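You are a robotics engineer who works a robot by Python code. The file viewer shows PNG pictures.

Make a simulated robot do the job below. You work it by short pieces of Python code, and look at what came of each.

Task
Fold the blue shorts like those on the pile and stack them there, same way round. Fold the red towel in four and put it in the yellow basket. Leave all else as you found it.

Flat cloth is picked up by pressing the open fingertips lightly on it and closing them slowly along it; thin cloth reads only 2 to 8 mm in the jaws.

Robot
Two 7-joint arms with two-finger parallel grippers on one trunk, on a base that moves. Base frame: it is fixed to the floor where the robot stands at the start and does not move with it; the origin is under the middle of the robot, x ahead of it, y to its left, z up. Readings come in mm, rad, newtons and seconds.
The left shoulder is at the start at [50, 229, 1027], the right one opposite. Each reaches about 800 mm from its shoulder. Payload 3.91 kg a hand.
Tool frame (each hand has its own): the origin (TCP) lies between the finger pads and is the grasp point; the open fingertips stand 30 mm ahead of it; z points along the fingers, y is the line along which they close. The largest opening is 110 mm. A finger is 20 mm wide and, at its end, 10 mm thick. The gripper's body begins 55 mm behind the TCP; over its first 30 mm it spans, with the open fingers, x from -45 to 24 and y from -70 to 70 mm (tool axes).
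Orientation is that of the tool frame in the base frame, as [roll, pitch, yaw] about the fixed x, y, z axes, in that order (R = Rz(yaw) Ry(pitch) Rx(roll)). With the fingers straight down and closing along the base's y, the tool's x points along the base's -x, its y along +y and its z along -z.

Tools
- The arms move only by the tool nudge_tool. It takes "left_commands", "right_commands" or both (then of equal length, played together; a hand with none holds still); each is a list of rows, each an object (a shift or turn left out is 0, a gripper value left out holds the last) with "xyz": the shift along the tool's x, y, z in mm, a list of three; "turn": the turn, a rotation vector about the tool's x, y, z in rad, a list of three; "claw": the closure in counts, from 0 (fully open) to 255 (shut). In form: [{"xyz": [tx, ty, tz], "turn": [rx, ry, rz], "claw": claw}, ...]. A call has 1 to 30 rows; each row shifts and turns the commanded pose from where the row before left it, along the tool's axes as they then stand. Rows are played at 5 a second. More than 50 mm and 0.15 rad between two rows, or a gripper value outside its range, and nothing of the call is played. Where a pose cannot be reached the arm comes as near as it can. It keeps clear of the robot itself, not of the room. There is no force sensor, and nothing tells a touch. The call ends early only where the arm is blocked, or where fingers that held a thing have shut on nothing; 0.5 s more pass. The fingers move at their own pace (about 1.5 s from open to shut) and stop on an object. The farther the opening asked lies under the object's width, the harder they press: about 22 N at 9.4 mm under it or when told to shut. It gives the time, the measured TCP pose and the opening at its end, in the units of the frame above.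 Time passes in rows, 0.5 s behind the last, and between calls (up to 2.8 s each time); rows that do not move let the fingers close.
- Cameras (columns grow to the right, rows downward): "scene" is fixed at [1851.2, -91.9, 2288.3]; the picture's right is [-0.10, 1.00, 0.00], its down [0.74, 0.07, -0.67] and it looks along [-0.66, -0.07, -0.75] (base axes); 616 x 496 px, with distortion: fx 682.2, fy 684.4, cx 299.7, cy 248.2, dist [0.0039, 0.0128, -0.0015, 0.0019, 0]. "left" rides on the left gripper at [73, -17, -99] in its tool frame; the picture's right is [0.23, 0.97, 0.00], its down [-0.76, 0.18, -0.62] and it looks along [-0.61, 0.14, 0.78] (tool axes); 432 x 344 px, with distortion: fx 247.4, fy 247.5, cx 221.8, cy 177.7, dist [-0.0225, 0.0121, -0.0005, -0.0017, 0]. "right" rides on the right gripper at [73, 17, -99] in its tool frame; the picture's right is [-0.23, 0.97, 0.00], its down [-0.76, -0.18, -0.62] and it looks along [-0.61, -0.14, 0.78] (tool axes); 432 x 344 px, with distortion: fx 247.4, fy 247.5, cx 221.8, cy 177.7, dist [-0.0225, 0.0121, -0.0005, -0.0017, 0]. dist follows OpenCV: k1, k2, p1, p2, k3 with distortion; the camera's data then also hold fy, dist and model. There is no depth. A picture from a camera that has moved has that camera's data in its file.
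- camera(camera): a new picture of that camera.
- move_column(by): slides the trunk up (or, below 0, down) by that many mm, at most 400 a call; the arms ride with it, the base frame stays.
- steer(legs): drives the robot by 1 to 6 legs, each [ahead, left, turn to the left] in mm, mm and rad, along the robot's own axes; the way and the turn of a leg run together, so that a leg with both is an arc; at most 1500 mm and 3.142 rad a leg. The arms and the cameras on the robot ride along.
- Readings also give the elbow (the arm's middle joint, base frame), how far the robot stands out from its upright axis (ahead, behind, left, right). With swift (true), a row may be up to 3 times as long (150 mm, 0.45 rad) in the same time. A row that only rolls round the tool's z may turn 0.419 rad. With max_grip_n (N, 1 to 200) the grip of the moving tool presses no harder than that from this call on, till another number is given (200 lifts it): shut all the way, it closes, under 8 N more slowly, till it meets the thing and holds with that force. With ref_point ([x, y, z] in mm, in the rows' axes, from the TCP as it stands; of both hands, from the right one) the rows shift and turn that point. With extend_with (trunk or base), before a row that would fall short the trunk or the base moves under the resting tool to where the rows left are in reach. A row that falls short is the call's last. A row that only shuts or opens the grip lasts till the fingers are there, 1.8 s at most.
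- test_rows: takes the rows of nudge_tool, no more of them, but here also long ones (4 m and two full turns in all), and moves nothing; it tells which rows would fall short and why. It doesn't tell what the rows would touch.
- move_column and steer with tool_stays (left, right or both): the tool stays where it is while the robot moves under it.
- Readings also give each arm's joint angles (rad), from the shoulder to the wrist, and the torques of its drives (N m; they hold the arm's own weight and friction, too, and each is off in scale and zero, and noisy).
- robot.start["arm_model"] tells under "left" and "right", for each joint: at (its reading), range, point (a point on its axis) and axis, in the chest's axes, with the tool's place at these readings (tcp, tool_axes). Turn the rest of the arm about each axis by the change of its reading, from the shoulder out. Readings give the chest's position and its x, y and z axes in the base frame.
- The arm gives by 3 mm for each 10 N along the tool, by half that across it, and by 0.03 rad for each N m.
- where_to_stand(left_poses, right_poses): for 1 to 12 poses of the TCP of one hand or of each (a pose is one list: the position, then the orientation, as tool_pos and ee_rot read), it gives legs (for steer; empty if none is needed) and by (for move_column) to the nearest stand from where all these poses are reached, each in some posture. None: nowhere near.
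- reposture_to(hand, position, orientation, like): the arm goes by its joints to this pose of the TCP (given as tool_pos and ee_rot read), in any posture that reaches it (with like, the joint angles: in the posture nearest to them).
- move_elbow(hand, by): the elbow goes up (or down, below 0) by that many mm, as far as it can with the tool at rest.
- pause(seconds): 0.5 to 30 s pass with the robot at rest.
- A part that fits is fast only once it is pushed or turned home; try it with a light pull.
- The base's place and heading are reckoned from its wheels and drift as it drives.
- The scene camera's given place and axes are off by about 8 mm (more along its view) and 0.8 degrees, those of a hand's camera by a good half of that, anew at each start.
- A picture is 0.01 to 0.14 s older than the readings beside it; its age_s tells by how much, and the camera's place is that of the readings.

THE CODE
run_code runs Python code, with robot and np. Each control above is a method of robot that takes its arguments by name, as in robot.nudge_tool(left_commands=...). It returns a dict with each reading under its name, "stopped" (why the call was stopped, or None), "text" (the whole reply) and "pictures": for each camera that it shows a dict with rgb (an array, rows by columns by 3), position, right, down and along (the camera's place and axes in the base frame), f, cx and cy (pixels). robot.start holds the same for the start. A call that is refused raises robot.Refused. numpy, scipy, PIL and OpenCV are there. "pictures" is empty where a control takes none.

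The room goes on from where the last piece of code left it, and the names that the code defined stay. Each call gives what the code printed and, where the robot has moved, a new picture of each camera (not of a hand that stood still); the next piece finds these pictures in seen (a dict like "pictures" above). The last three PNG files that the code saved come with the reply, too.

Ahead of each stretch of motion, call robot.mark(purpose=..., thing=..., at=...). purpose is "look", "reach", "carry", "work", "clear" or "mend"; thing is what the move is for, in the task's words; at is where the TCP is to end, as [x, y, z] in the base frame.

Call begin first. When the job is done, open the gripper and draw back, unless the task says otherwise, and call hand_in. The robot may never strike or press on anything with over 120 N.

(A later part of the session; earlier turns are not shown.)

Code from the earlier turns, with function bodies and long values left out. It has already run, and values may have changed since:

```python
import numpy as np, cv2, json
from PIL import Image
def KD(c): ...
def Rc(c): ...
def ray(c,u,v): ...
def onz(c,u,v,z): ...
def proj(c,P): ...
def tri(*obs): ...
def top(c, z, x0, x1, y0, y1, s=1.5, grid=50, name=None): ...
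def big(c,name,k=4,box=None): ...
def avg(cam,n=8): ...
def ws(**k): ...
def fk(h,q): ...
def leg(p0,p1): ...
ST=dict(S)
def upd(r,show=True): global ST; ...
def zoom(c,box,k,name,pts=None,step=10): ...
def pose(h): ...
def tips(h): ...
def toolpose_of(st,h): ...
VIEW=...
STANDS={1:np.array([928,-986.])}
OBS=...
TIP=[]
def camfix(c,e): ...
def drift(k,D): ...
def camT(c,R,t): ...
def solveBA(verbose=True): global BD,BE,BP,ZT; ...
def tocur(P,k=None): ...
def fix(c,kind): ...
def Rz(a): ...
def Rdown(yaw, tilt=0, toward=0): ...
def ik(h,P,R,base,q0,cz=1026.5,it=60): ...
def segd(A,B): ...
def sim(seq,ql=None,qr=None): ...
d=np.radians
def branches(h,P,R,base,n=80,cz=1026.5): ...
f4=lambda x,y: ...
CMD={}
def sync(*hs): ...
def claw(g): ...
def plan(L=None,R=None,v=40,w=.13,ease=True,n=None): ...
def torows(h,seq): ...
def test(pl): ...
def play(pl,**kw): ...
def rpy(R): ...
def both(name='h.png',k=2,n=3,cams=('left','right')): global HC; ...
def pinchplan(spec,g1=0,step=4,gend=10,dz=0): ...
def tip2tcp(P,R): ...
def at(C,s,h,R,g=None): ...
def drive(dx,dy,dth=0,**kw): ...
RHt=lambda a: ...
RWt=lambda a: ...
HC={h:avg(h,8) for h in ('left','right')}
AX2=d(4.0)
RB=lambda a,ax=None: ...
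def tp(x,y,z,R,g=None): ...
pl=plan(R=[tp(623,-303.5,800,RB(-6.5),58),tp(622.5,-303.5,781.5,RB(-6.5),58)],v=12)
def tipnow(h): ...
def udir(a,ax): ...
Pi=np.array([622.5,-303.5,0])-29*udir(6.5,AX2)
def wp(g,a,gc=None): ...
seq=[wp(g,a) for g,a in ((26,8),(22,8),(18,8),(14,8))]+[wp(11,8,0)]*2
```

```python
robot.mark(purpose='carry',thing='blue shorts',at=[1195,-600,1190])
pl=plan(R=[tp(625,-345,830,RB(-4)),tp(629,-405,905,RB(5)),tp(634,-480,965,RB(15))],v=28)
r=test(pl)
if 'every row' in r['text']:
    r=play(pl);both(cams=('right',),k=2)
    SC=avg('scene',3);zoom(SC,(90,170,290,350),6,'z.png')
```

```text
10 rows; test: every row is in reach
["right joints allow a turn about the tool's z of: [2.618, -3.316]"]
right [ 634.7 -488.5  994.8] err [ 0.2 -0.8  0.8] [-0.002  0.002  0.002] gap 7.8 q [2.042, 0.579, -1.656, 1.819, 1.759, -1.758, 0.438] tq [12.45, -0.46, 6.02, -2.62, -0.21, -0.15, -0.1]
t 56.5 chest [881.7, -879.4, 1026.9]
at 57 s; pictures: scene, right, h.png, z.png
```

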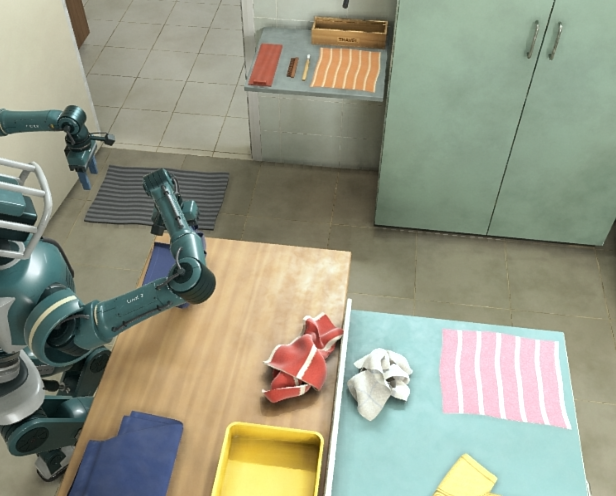

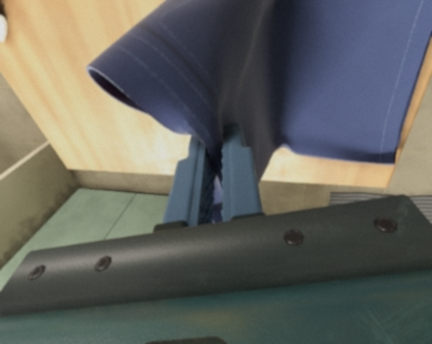

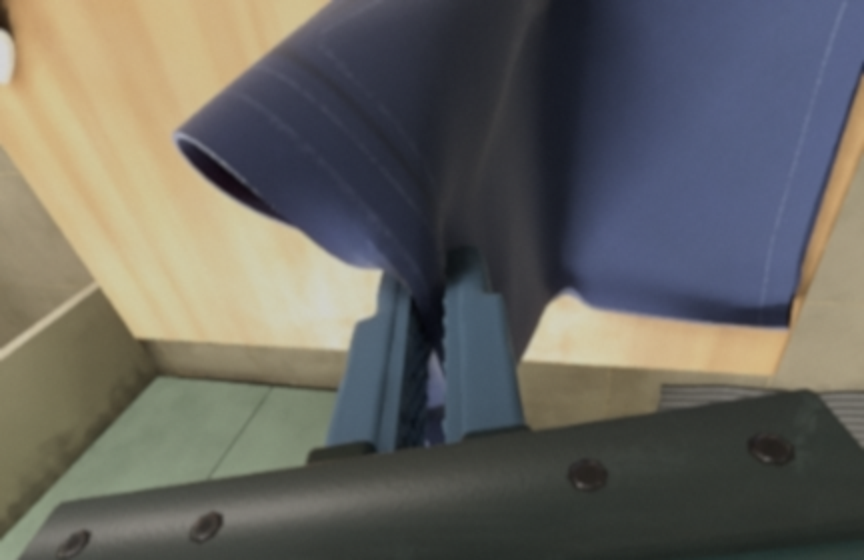

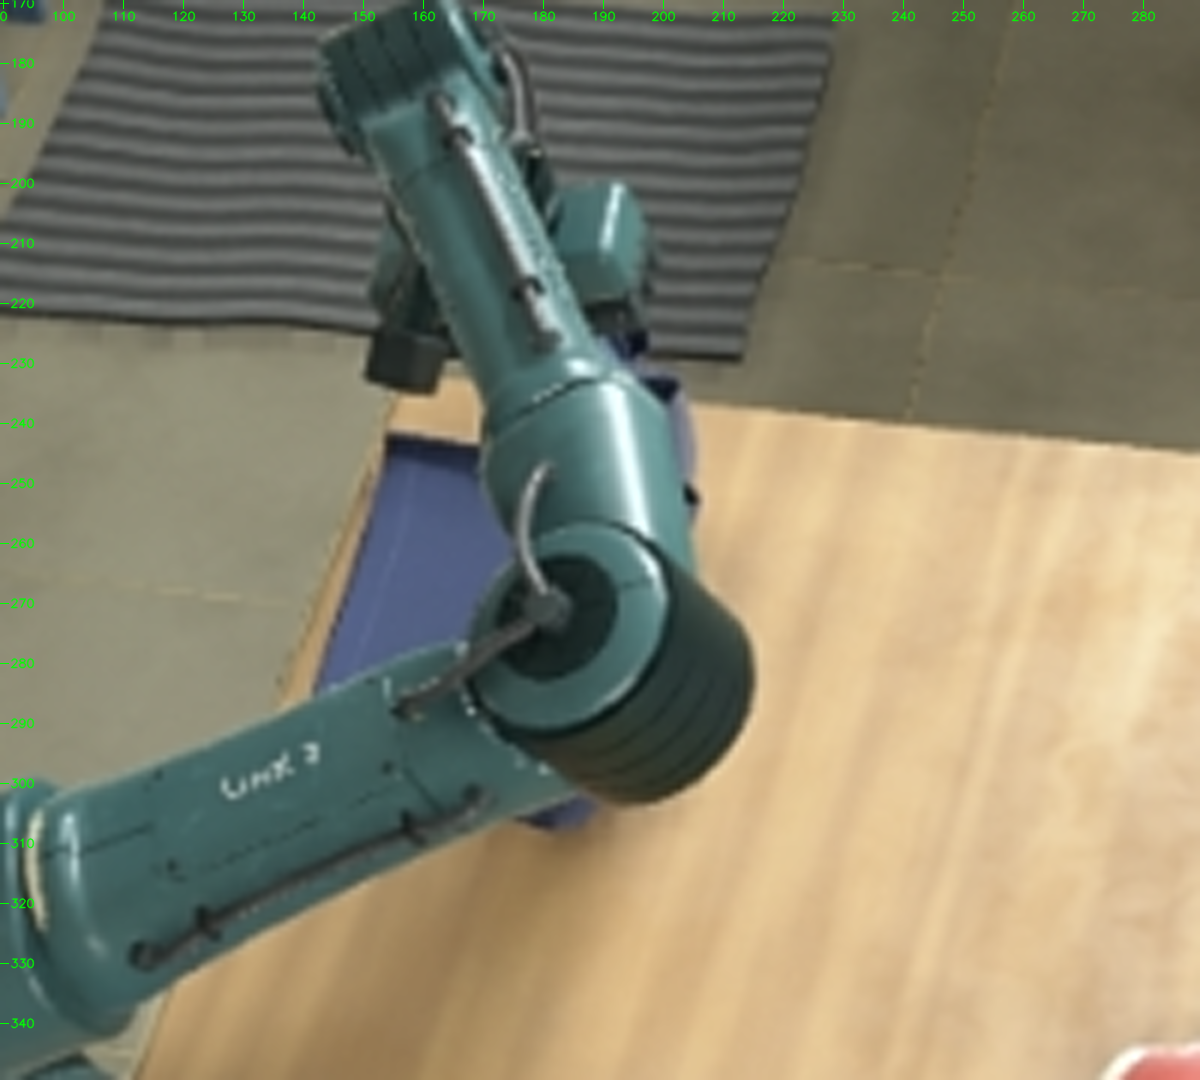

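```python
r=upd(robot.move_column(by=200));sync()
both(cams=('right',),k=2)
SC=avg('scene',3);zoom(SC,(70,130,290,350),6,'z.png')
```

```text
stopped: the arm was blocked (the scanner: something stands in the trunk's way); the commanded pose is now the measured one t 60.2
left [409.6, -839.5, 1152.7] [-3.138, -0.002, 1.604] gap 59.6
right [634.2, -488.5, 1166.6] [-2.878, 0.0, 0.072] gap 7.8
base [882.1, -881.1, 2.44] chest [881.7, -879.3, 1200.8]
at 60 s; pictures: scene, right, left, h.png, z.png
```

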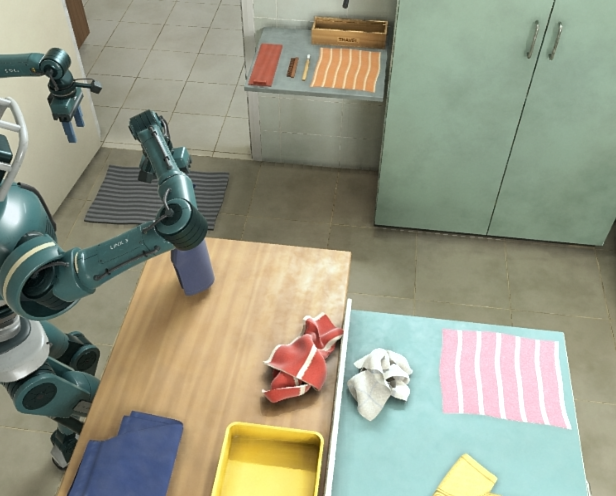

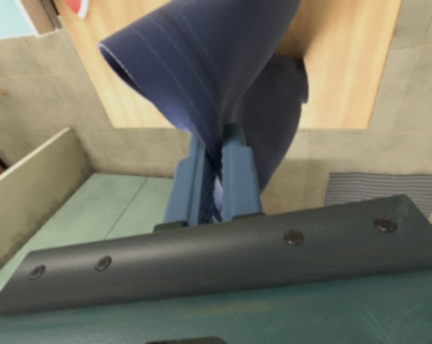

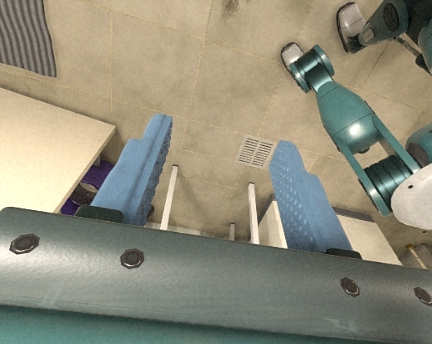

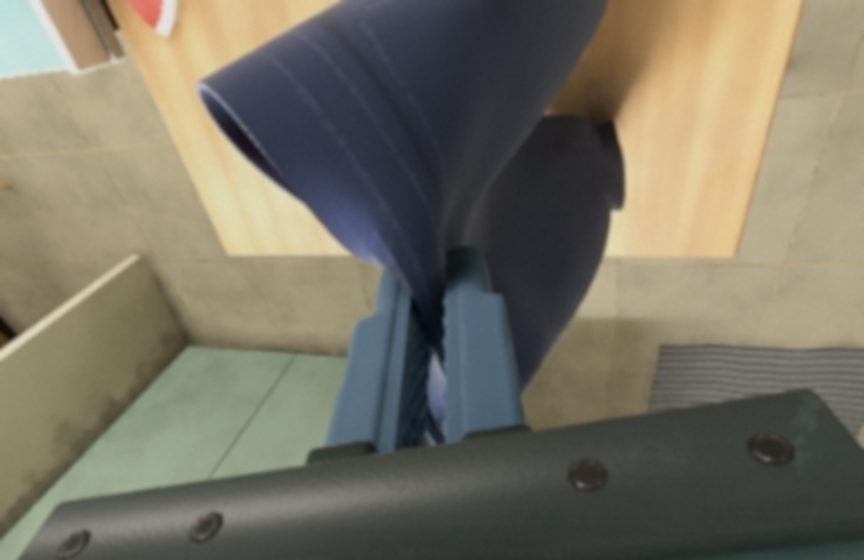

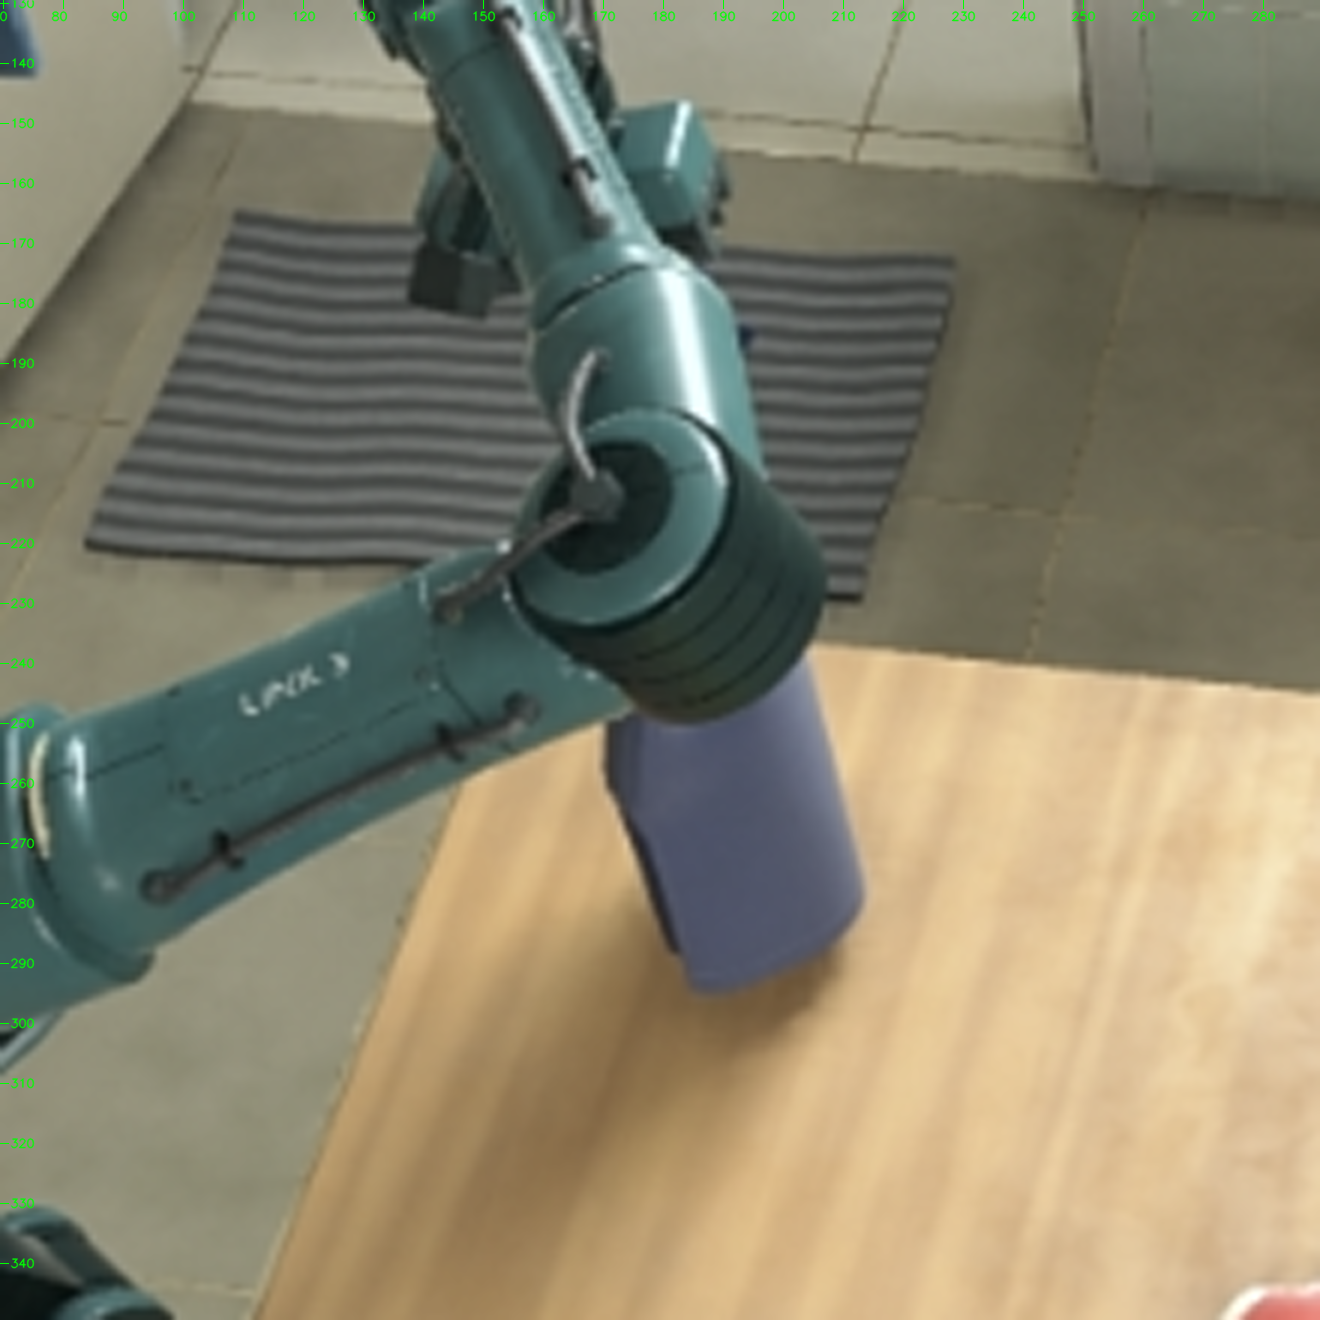

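```python
p,R=CMD['right']
pl=plan(R=[(p+[0,-15,45],R)],v=25)
r=test(pl)
if 'every row' in r['text']:
    r=play(pl)
    b=ST['robot x, y, heading']
    r=drive(1053-b[0],-1050-b[1],d(91)-b[2])
    both(k=2)
    SC=avg('scene',3);zoom(SC,(0,276,250,496),6,'z.png')
```

```text
3 rows; test: every row is in reach
["right joints allow a turn about the tool's z of: [2.967, -3.491]"]
right [ 634.9 -502.9 1212.5] err [0.7 0.6 0.9] [-0.     0.002  0.   ] gap 7.8 q [2.169, 0.531, -1.677, 1.759, 1.873, -1.784, 0.421] tq [11.65, -0.39, 5.52, -2.87, -0.43, -0.08, 0.06]
t 64.1 chest [881.6, -879.0, 1200.4]
stopped: None t 67.0
left [769.7, -666.6, 1153.0] [-3.138, 0.0, 0.761] gap 59.6
right [1170.7, -609.8, 1212.3] [-2.878, 0.001, -0.77] gap 7.4
base [1052.4, -1044.1, 1.602] chest [1054.3, -1044.7, 1201.2]
[]
at 67 s; pictures: scene, right, left, h.png, z.png
```

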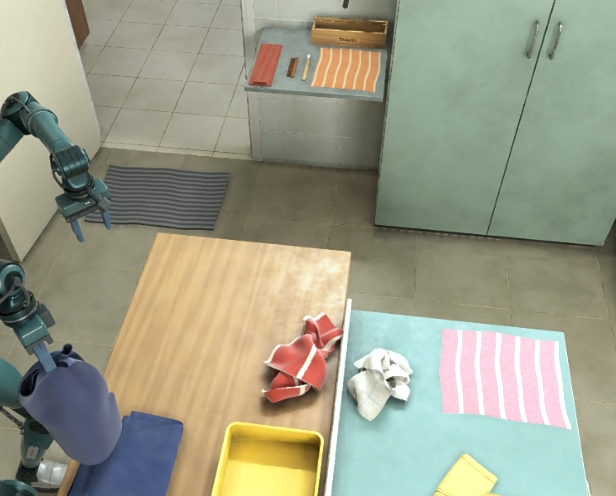

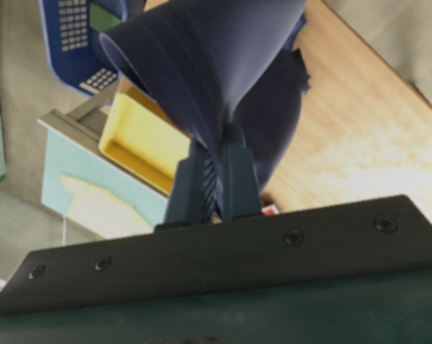

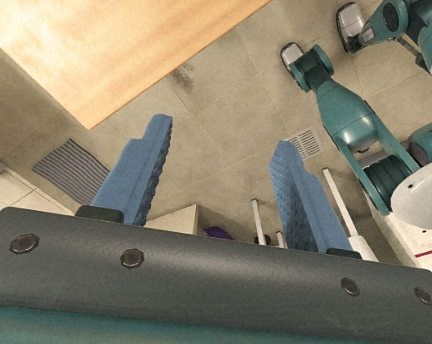

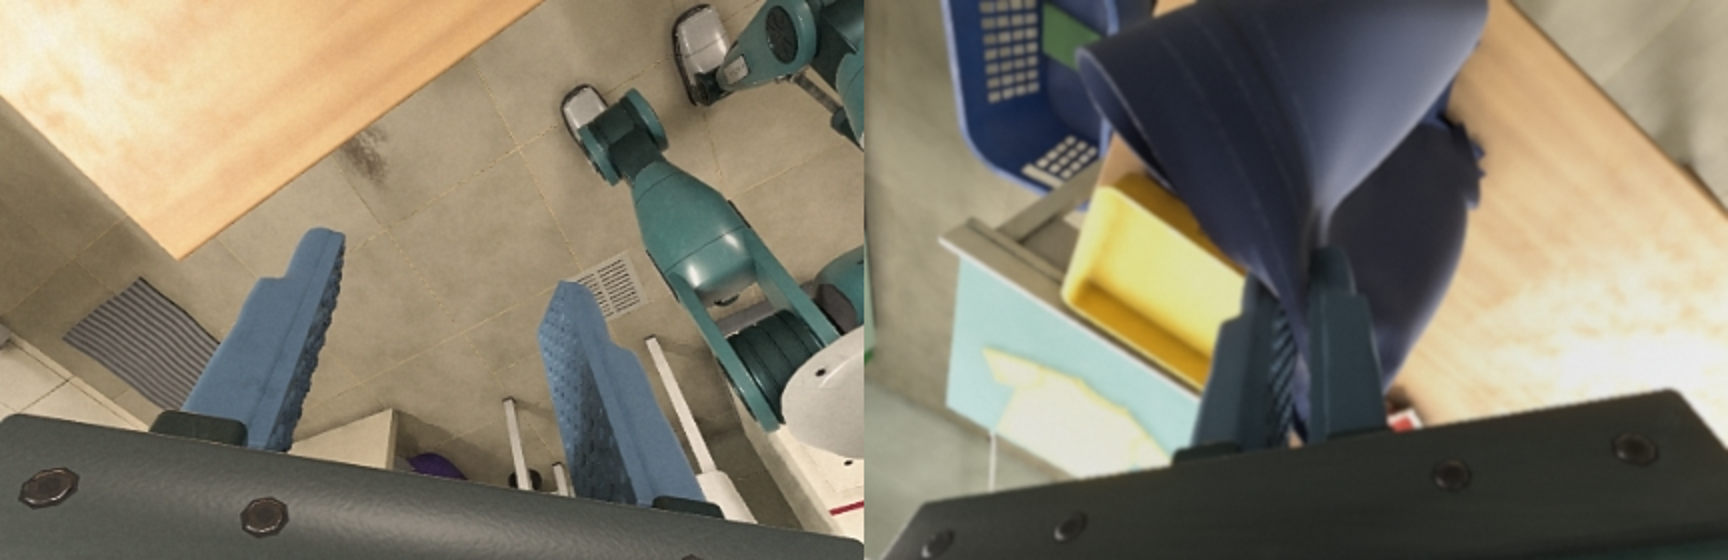

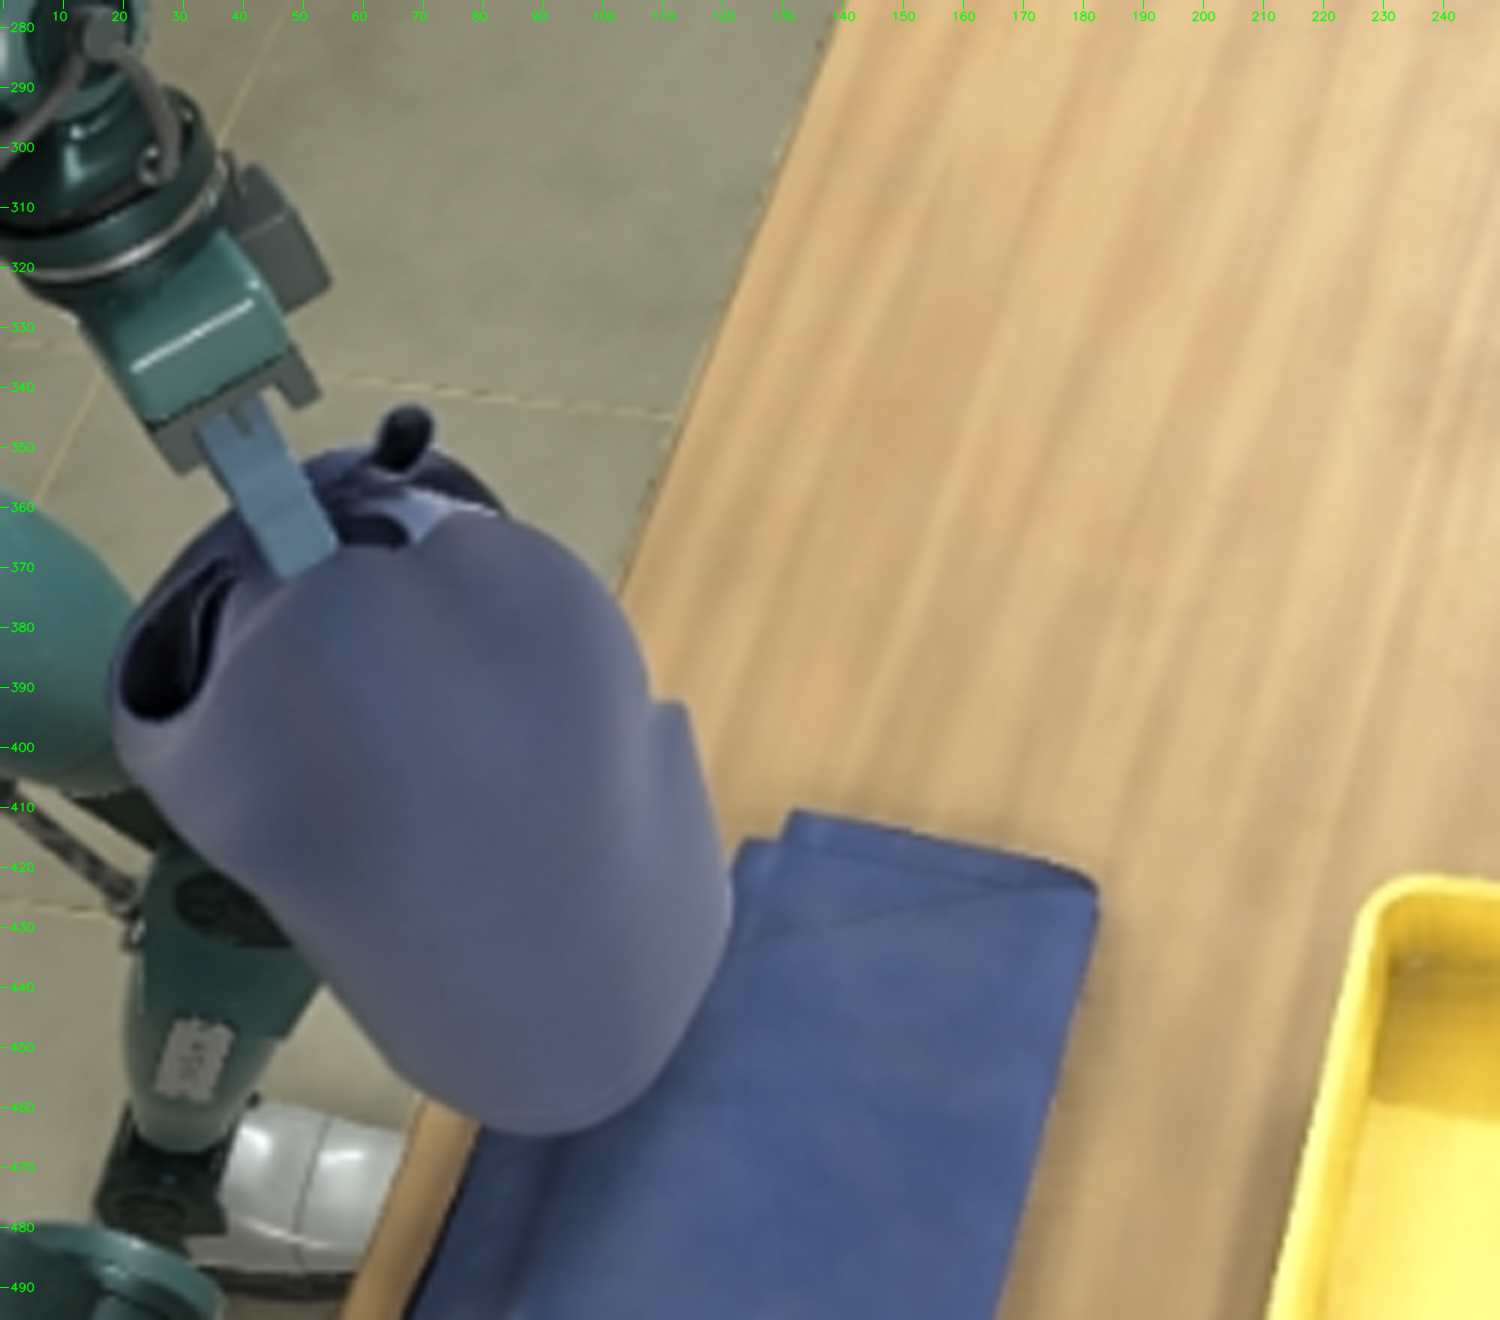

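```python
A3={'left':HC['left'],'right':HC['right'],'scene':SC}
STANDS[3]=np.array([928,-986.]);VIEW['l3']=(A3['left'],'left',3)
OBS['T1'].append(('l3',89.3,129.3,1))
p,R=pose('right');TIP.append((3,p+R@[0,-11.5,30],51.3,369))
EXTRA=[lambda E,zt,D,Pn:[(zt-780.5)/1.5]]
solveBA();CUR=3
for n in ('pw','ph1','ph2','T1','T3'): print(n,tocur(BP[n]).round(1))
RB0=lambda a:RB(a,0.)
robot.mark(purpose='carry',thing='blue shorts',at=[1194,-345,955])
RLw=Rdown(d(180),d(35),0)
pl=plan(L=[([860,-600,1095],Rdown(d(112),d(17),0),90),([945,-540,1035],RLw,110)],R=[tp(1192,-625,1178,Rdown(d(-22),d(20),d(68))),tp(1194,-640,1165,RB0(24))],v=35,w=.145)
r=test(pl)
if 'every row' in r['text']:
    r=play(pl);both(k=2)
    SC=avg('scene',3);zoom(SC,(0,276,250,496),6,'z.png')
```

```text
zt 779.7 +- 1.3 {'scene': array([ 0.4, -4.1, -4.7, 12.1,  4.4,  4.6]), 'left': array([-1. , -2.1,  7.2, -0.4, -2.2, -6.6]), 'right': array([ 0.7,  0.8, -1.9,  0. ,  5.4, -9.2])} {1: array([  3.5, -16.2, -20.8]), 2: array([  3.6, -18.4, -27. ]), 3: array([ -0.4, -21. , -31.7])}
[('Eleft', [-0.3, -0.7, 1.8, -0.1, -0.4, -1.1])]
pw [1142.9 -625.7  810.2]
ph1 [1068.7 -565.8  806.1]
ph2 [1051.1 -550.9  802. ]
T1 [ 439.  -655.7  779. ]
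T3 [1392.1 -663.8  779.7]
18 rows; test: every row is in reach
["left joints allow a turn about the tool's z of: [5.236, -1.222]", "right joints allow a turn about the tool's z of: [3.142, -2.793]"]
left [ 945.7 -539.8 1035. ] err [0.7 0.2 0. ] [ 0.001 -0.001  0.005] gap 109.9 q [1.862, 0.651, -2.033, 1.564, -0.796, 0.904, 2.119] tq [20.52, -0.39, 5.36, -1.0, 0.46, -0.42, -0.05]
right [1194.  -652.3 1191.9] err [ 0.  -0.1 -0.5] [ 0.002  0.005 -0.002] gap 7.4 q [2.129, 0.81, -1.567, 2.18, 1.707, -1.611, -0.168] tq [9.62, -1.88, 5.17, -3.19, -0.57, 0.06, 0.03]
t 71.5 chest [1054.1, -1044.7, 1201.0]
at 72 s; pictures: scene, right, left, h.png, z.png
```

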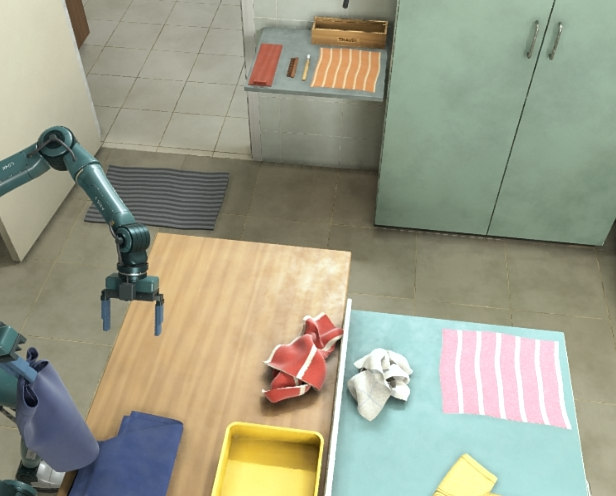

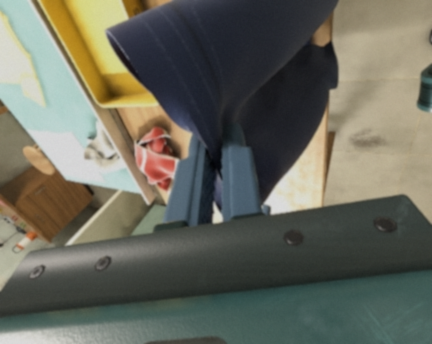

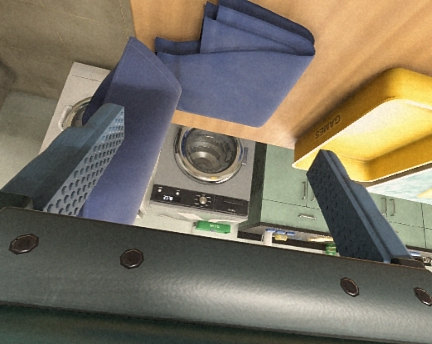

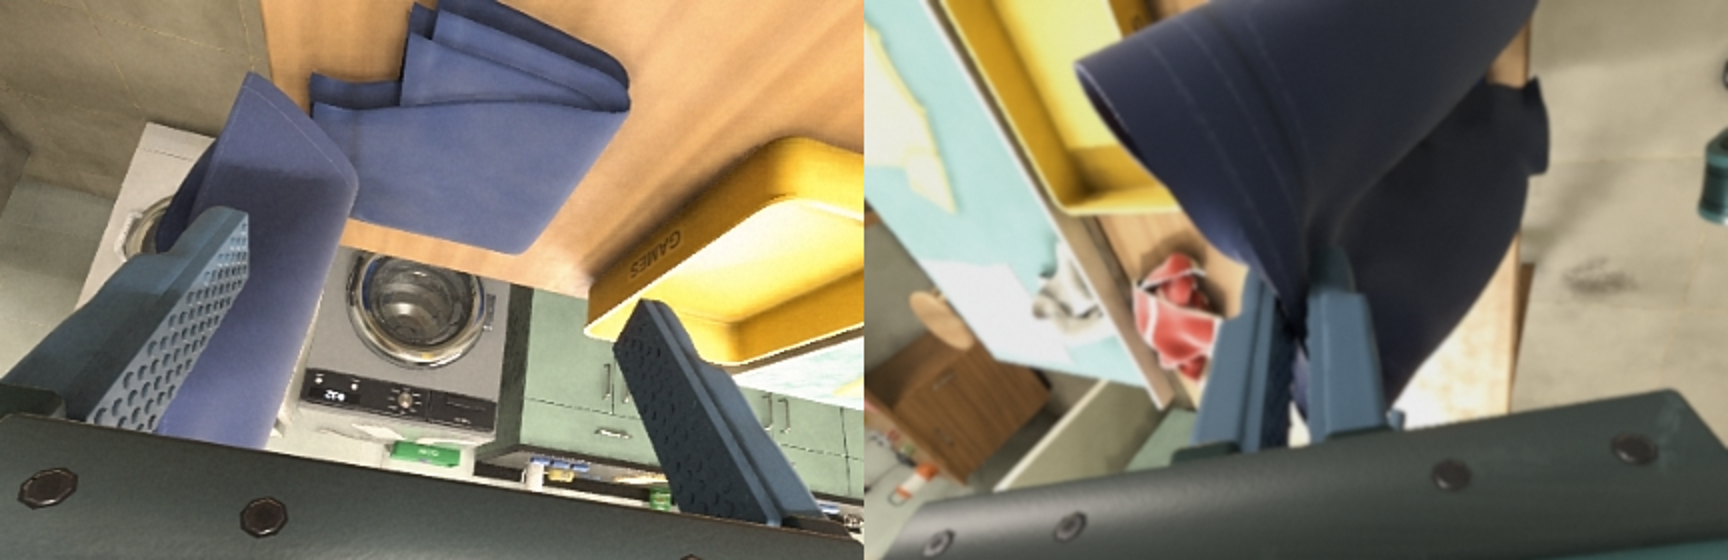

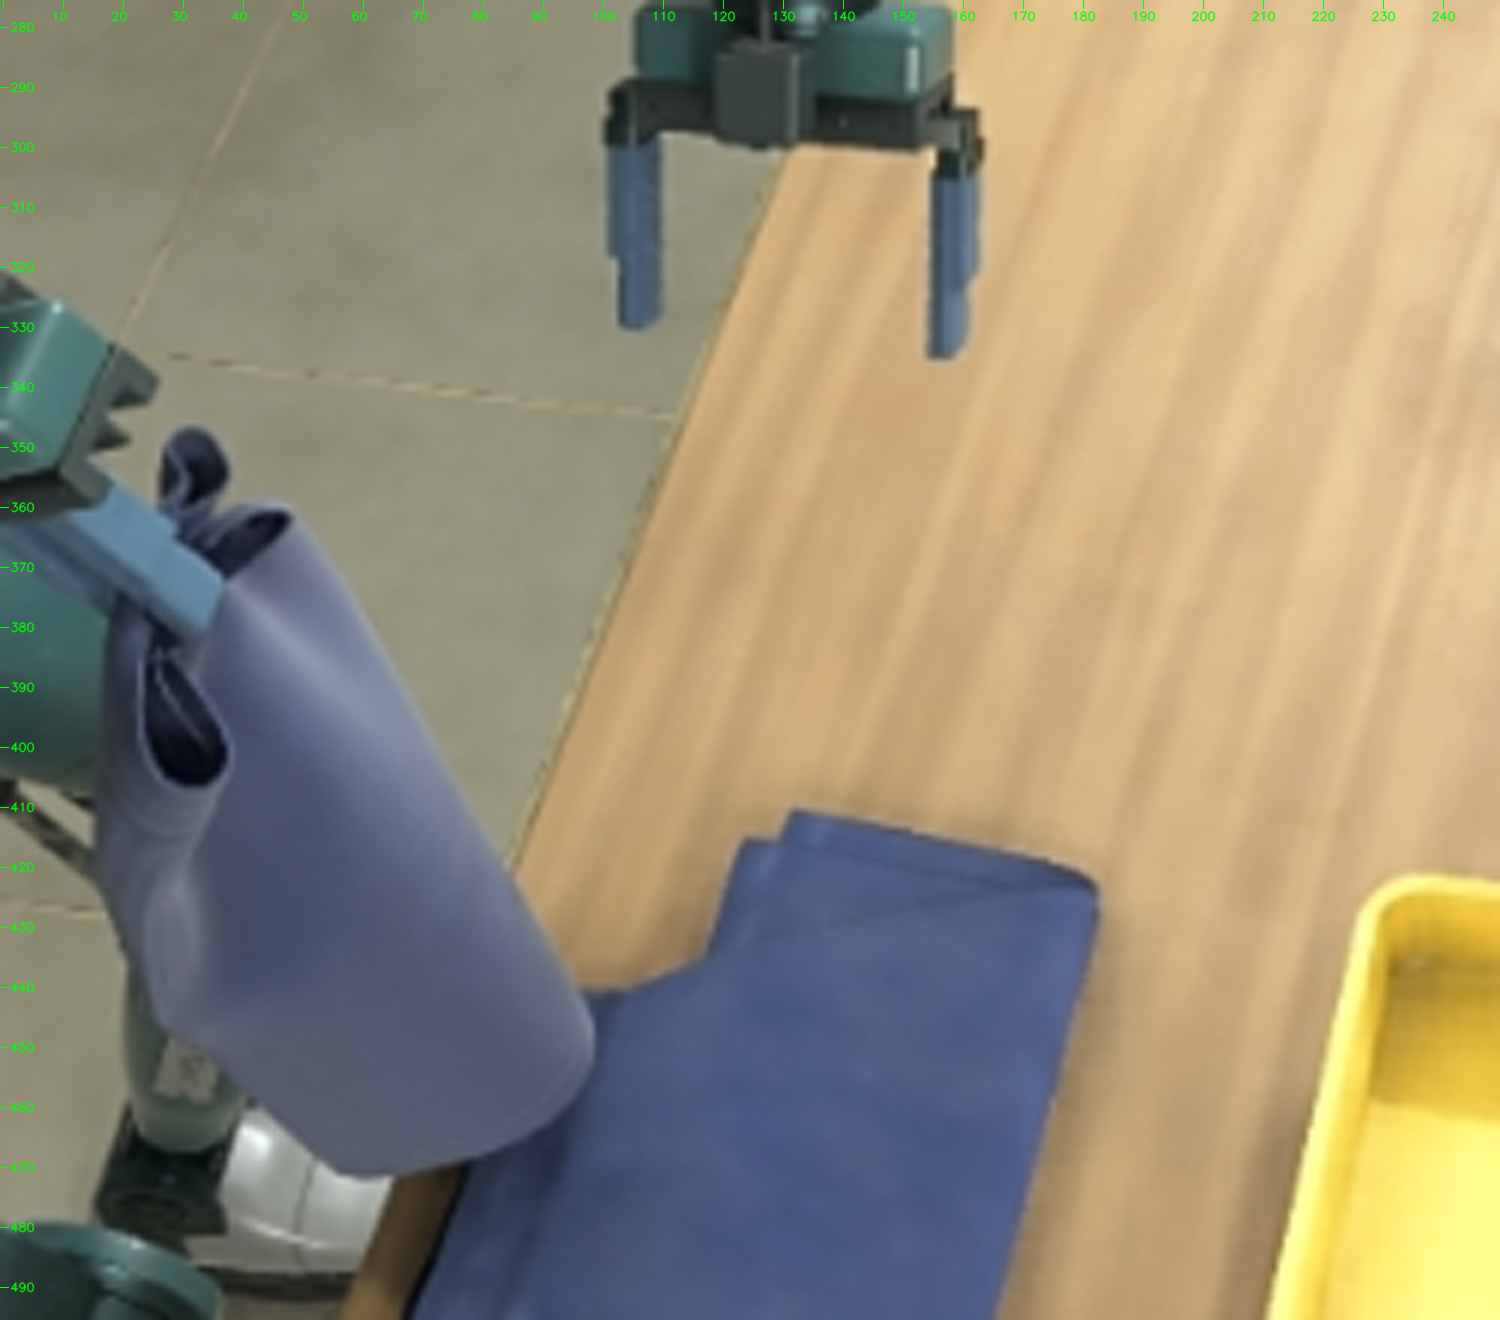

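```python
A4={'left':HC['left'],'right':HC['right'],'scene':SC}
VIEW['l4']=(A4['left'],'left',3)
OBS['pw'].append(('l4',156.3,50.8,1));OBS['ph1'].append(('l4',205,15.5,1))
OBS['pf']=[('l4',260,125,2.5),('r1',230.5,193,2.5)]
p,R=pose('left');TIP.append((3,p+R@[-8,-59,30],105,330));TIP.append((3,p+R@[-8,59,30],156.3,335))
solveBA()
for n in ('pw','ph1','ph2','pf','T3'): print(n,tocur(BP[n]).round(1))
cl,cr,cs=fix(HC['left'],'left'),fix(HC['right'],'right'),fix(SC,'scene')
print('belly',tri((cl,181,92),(cs,98,450)))
print('outer',tri((cl,130.5,37),(cr,334,38)))
big(HC['left'],'l.png',5,(60,0,340,200))
top(cl,812,1000,1350,-720,-350,3,grid=20,name='t.png')
```

```text
zt 779.7 +- 1.3 {'scene': array([ 1.8, -3.3, -1.3, 12.6,  3.7,  6.2]), 'left': array([-1.1, -2.3,  7.4, -1.2, -0.9, -6.4]), 'right': array([ 0.6,  0.8, -2. ,  0.6,  5.7, -9. ])} {1: array([ -0.3, -17. , -26. ]), 2: array([  2.2, -18.1, -27.7]), 3: array([ -0.5, -18.5, -29.4])}
[('Eleft', [-0.4, -0.8, 1.8, -0.2, -0.2, -1.1])]
pw [1140.9 -630.3  807.5]
ph1 [1066.9 -569.6  803.9]
ph2 [1049.4 -554.4  799.9]
pf [1276.9 -426.   807. ]
T3 [1390.8 -670.9  779.7]
belly (array([1177.23102585, -587.86656457,  840.66314156]), [0.0, 0.0])
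outer (array([1153.94005047, -673.1163842 ,  784.1462875 ]), [1.6, 1.6])
at 72 s; pictures: l.png, t.png
```

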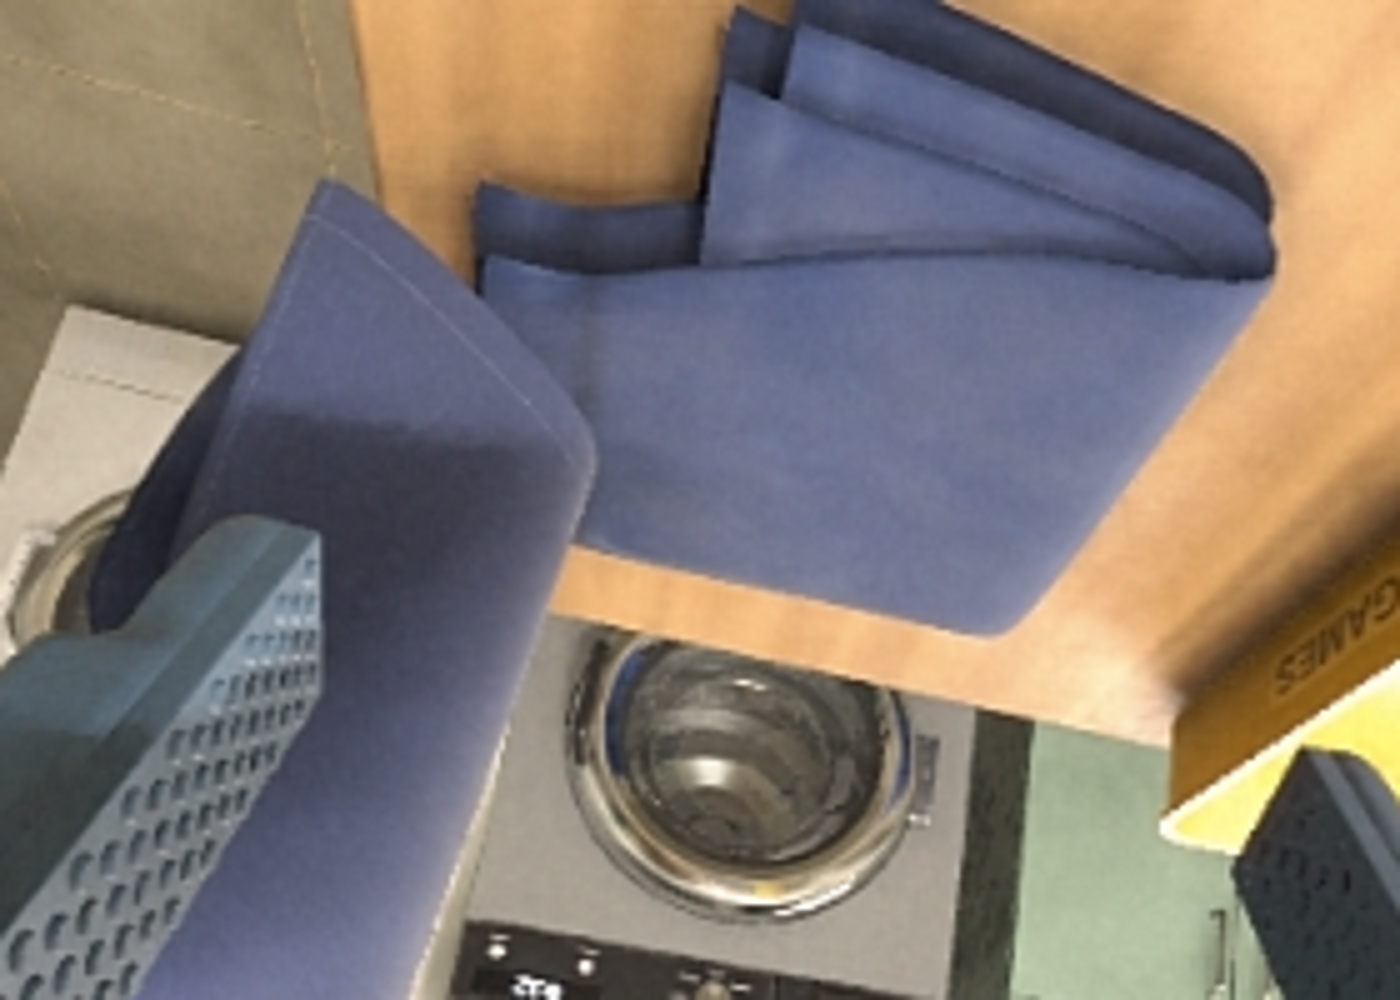

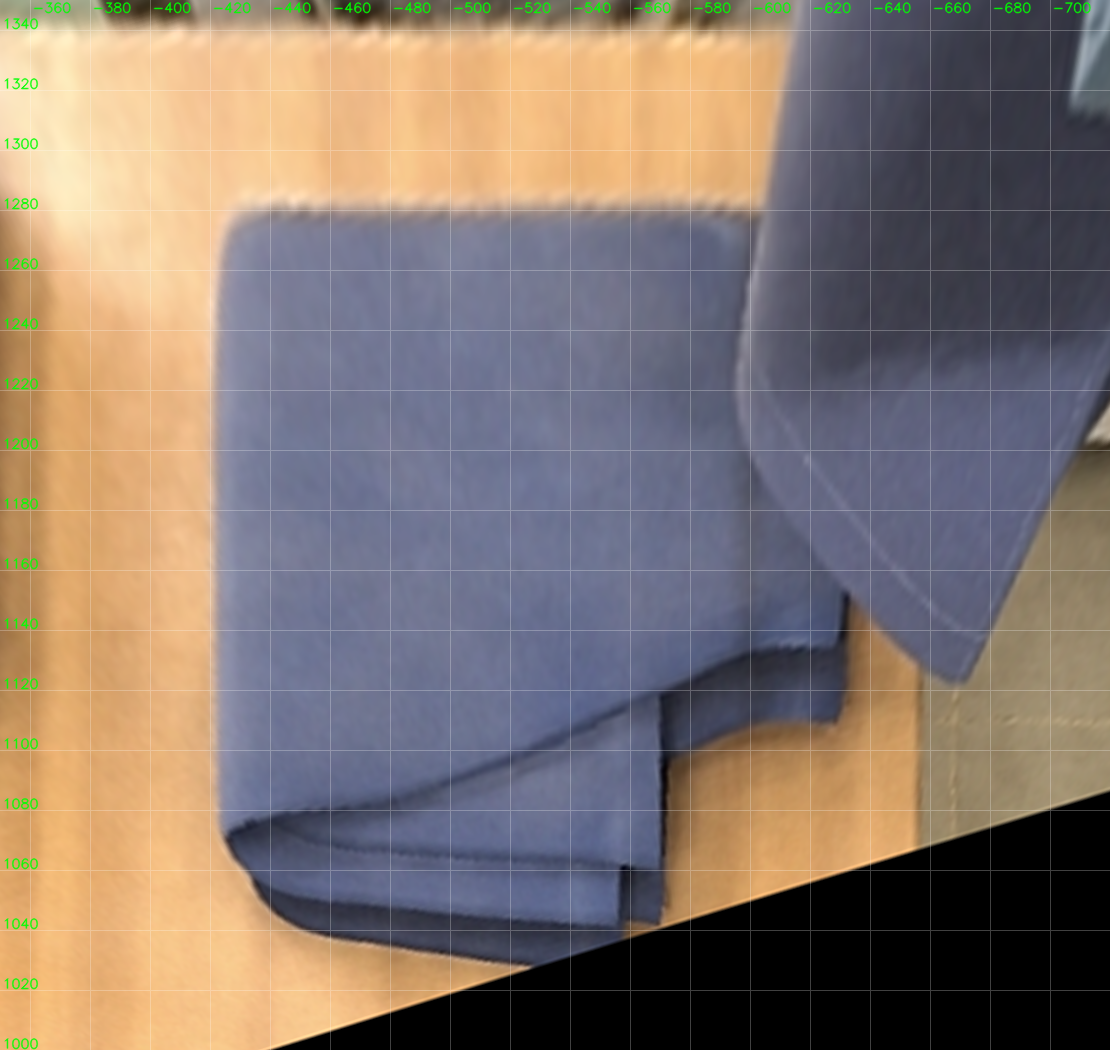

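```python
pl=plan(R=[tp(1193,-645,1136,RB0(24)),tp(1193,-545,1112,RB0(25)),tp(1193,-460,1072,RB0(27)),tp(1193,-400,1020,RB0(30))],v=28)
r=test(pl)
def look(box=(20,276,270,496),k=6,cams=('left','right')):
    global SC
    both(k=2,cams=cams);SC=avg('scene',3);zoom(SC,box,k,'z.png')
if 'every row' in r['text']:
    r=play(pl);look()
```

```text
12 rows; test: every row is in reach
["right joints allow a turn about the tool's z of: [3.665, -2.443]"]
right [1193.8 -414.7 1045.4] err [ 0.8  0.3 -0.6] [-0.     0.004  0.   ] gap 7.4 q [1.737, 0.539, -1.796, 1.435, 1.29, -1.145, -0.548] tq [16.8, 0.31, 7.16, -0.64, -0.68, 0.34, 0.02]
t 75.6 chest [1054.2, -1044.8, 1200.7]
at 76 s; pictures: scene, right, h.png, z.png
```

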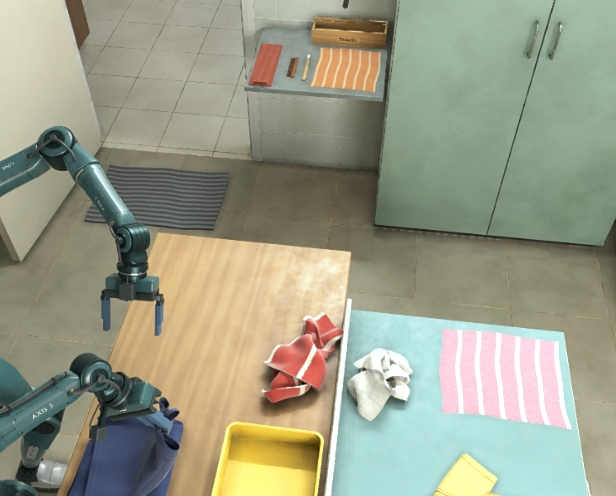

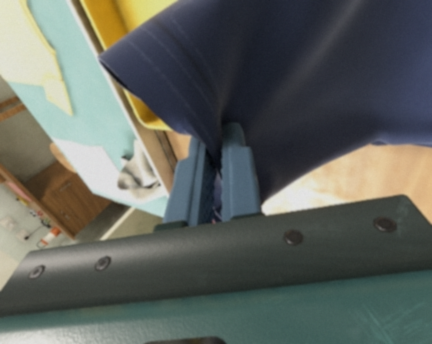

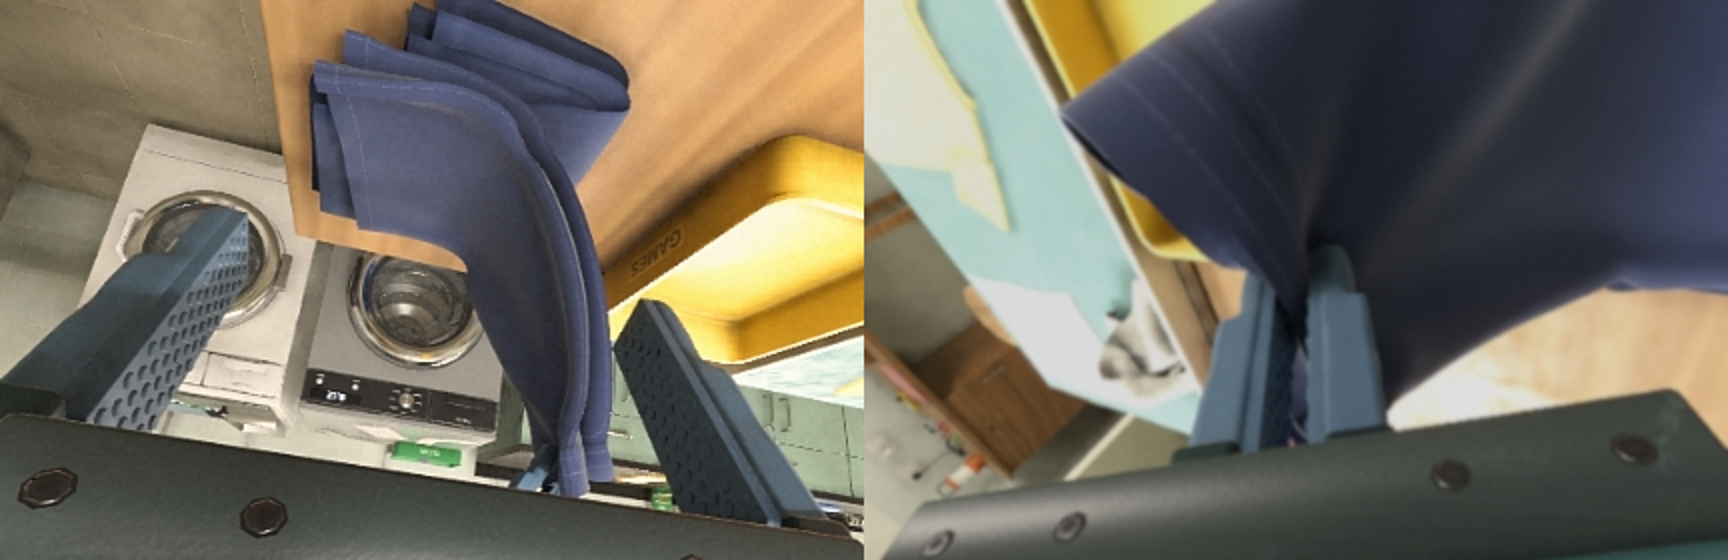

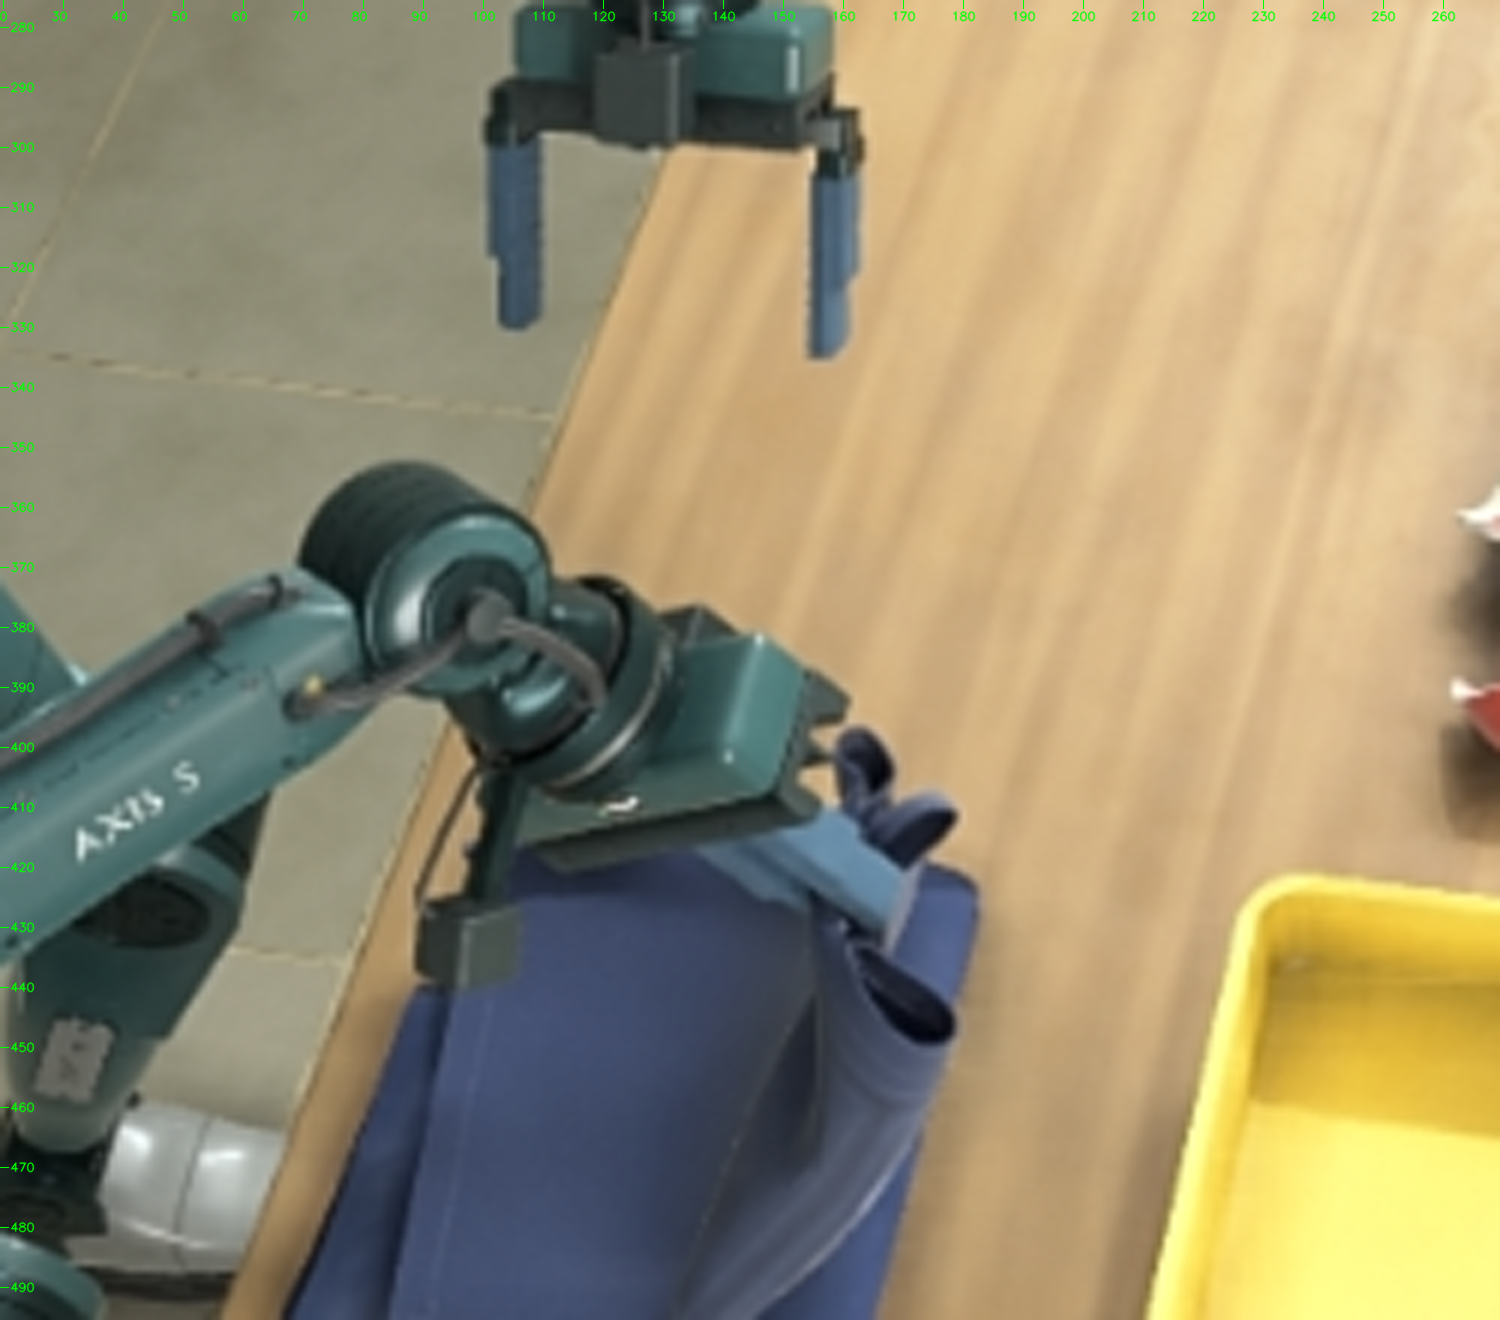

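```python
def pv(z=816,name='t.png'):
    cl=fix(HC['left'],'left');cs=fix(SC,'scene')
    a=top(cl,z,1000,1360,-680,-360,2.6,grid=20);b=top(cs,z,1000,1360,-680,-360,2.6,grid=20)
    Image.fromarray(np.clip(np.concatenate([a,b],1)*1.25,0,255).astype(np.uint8)).save(name)
pv()
```

```text
at 76 s; pictures: t.png
```

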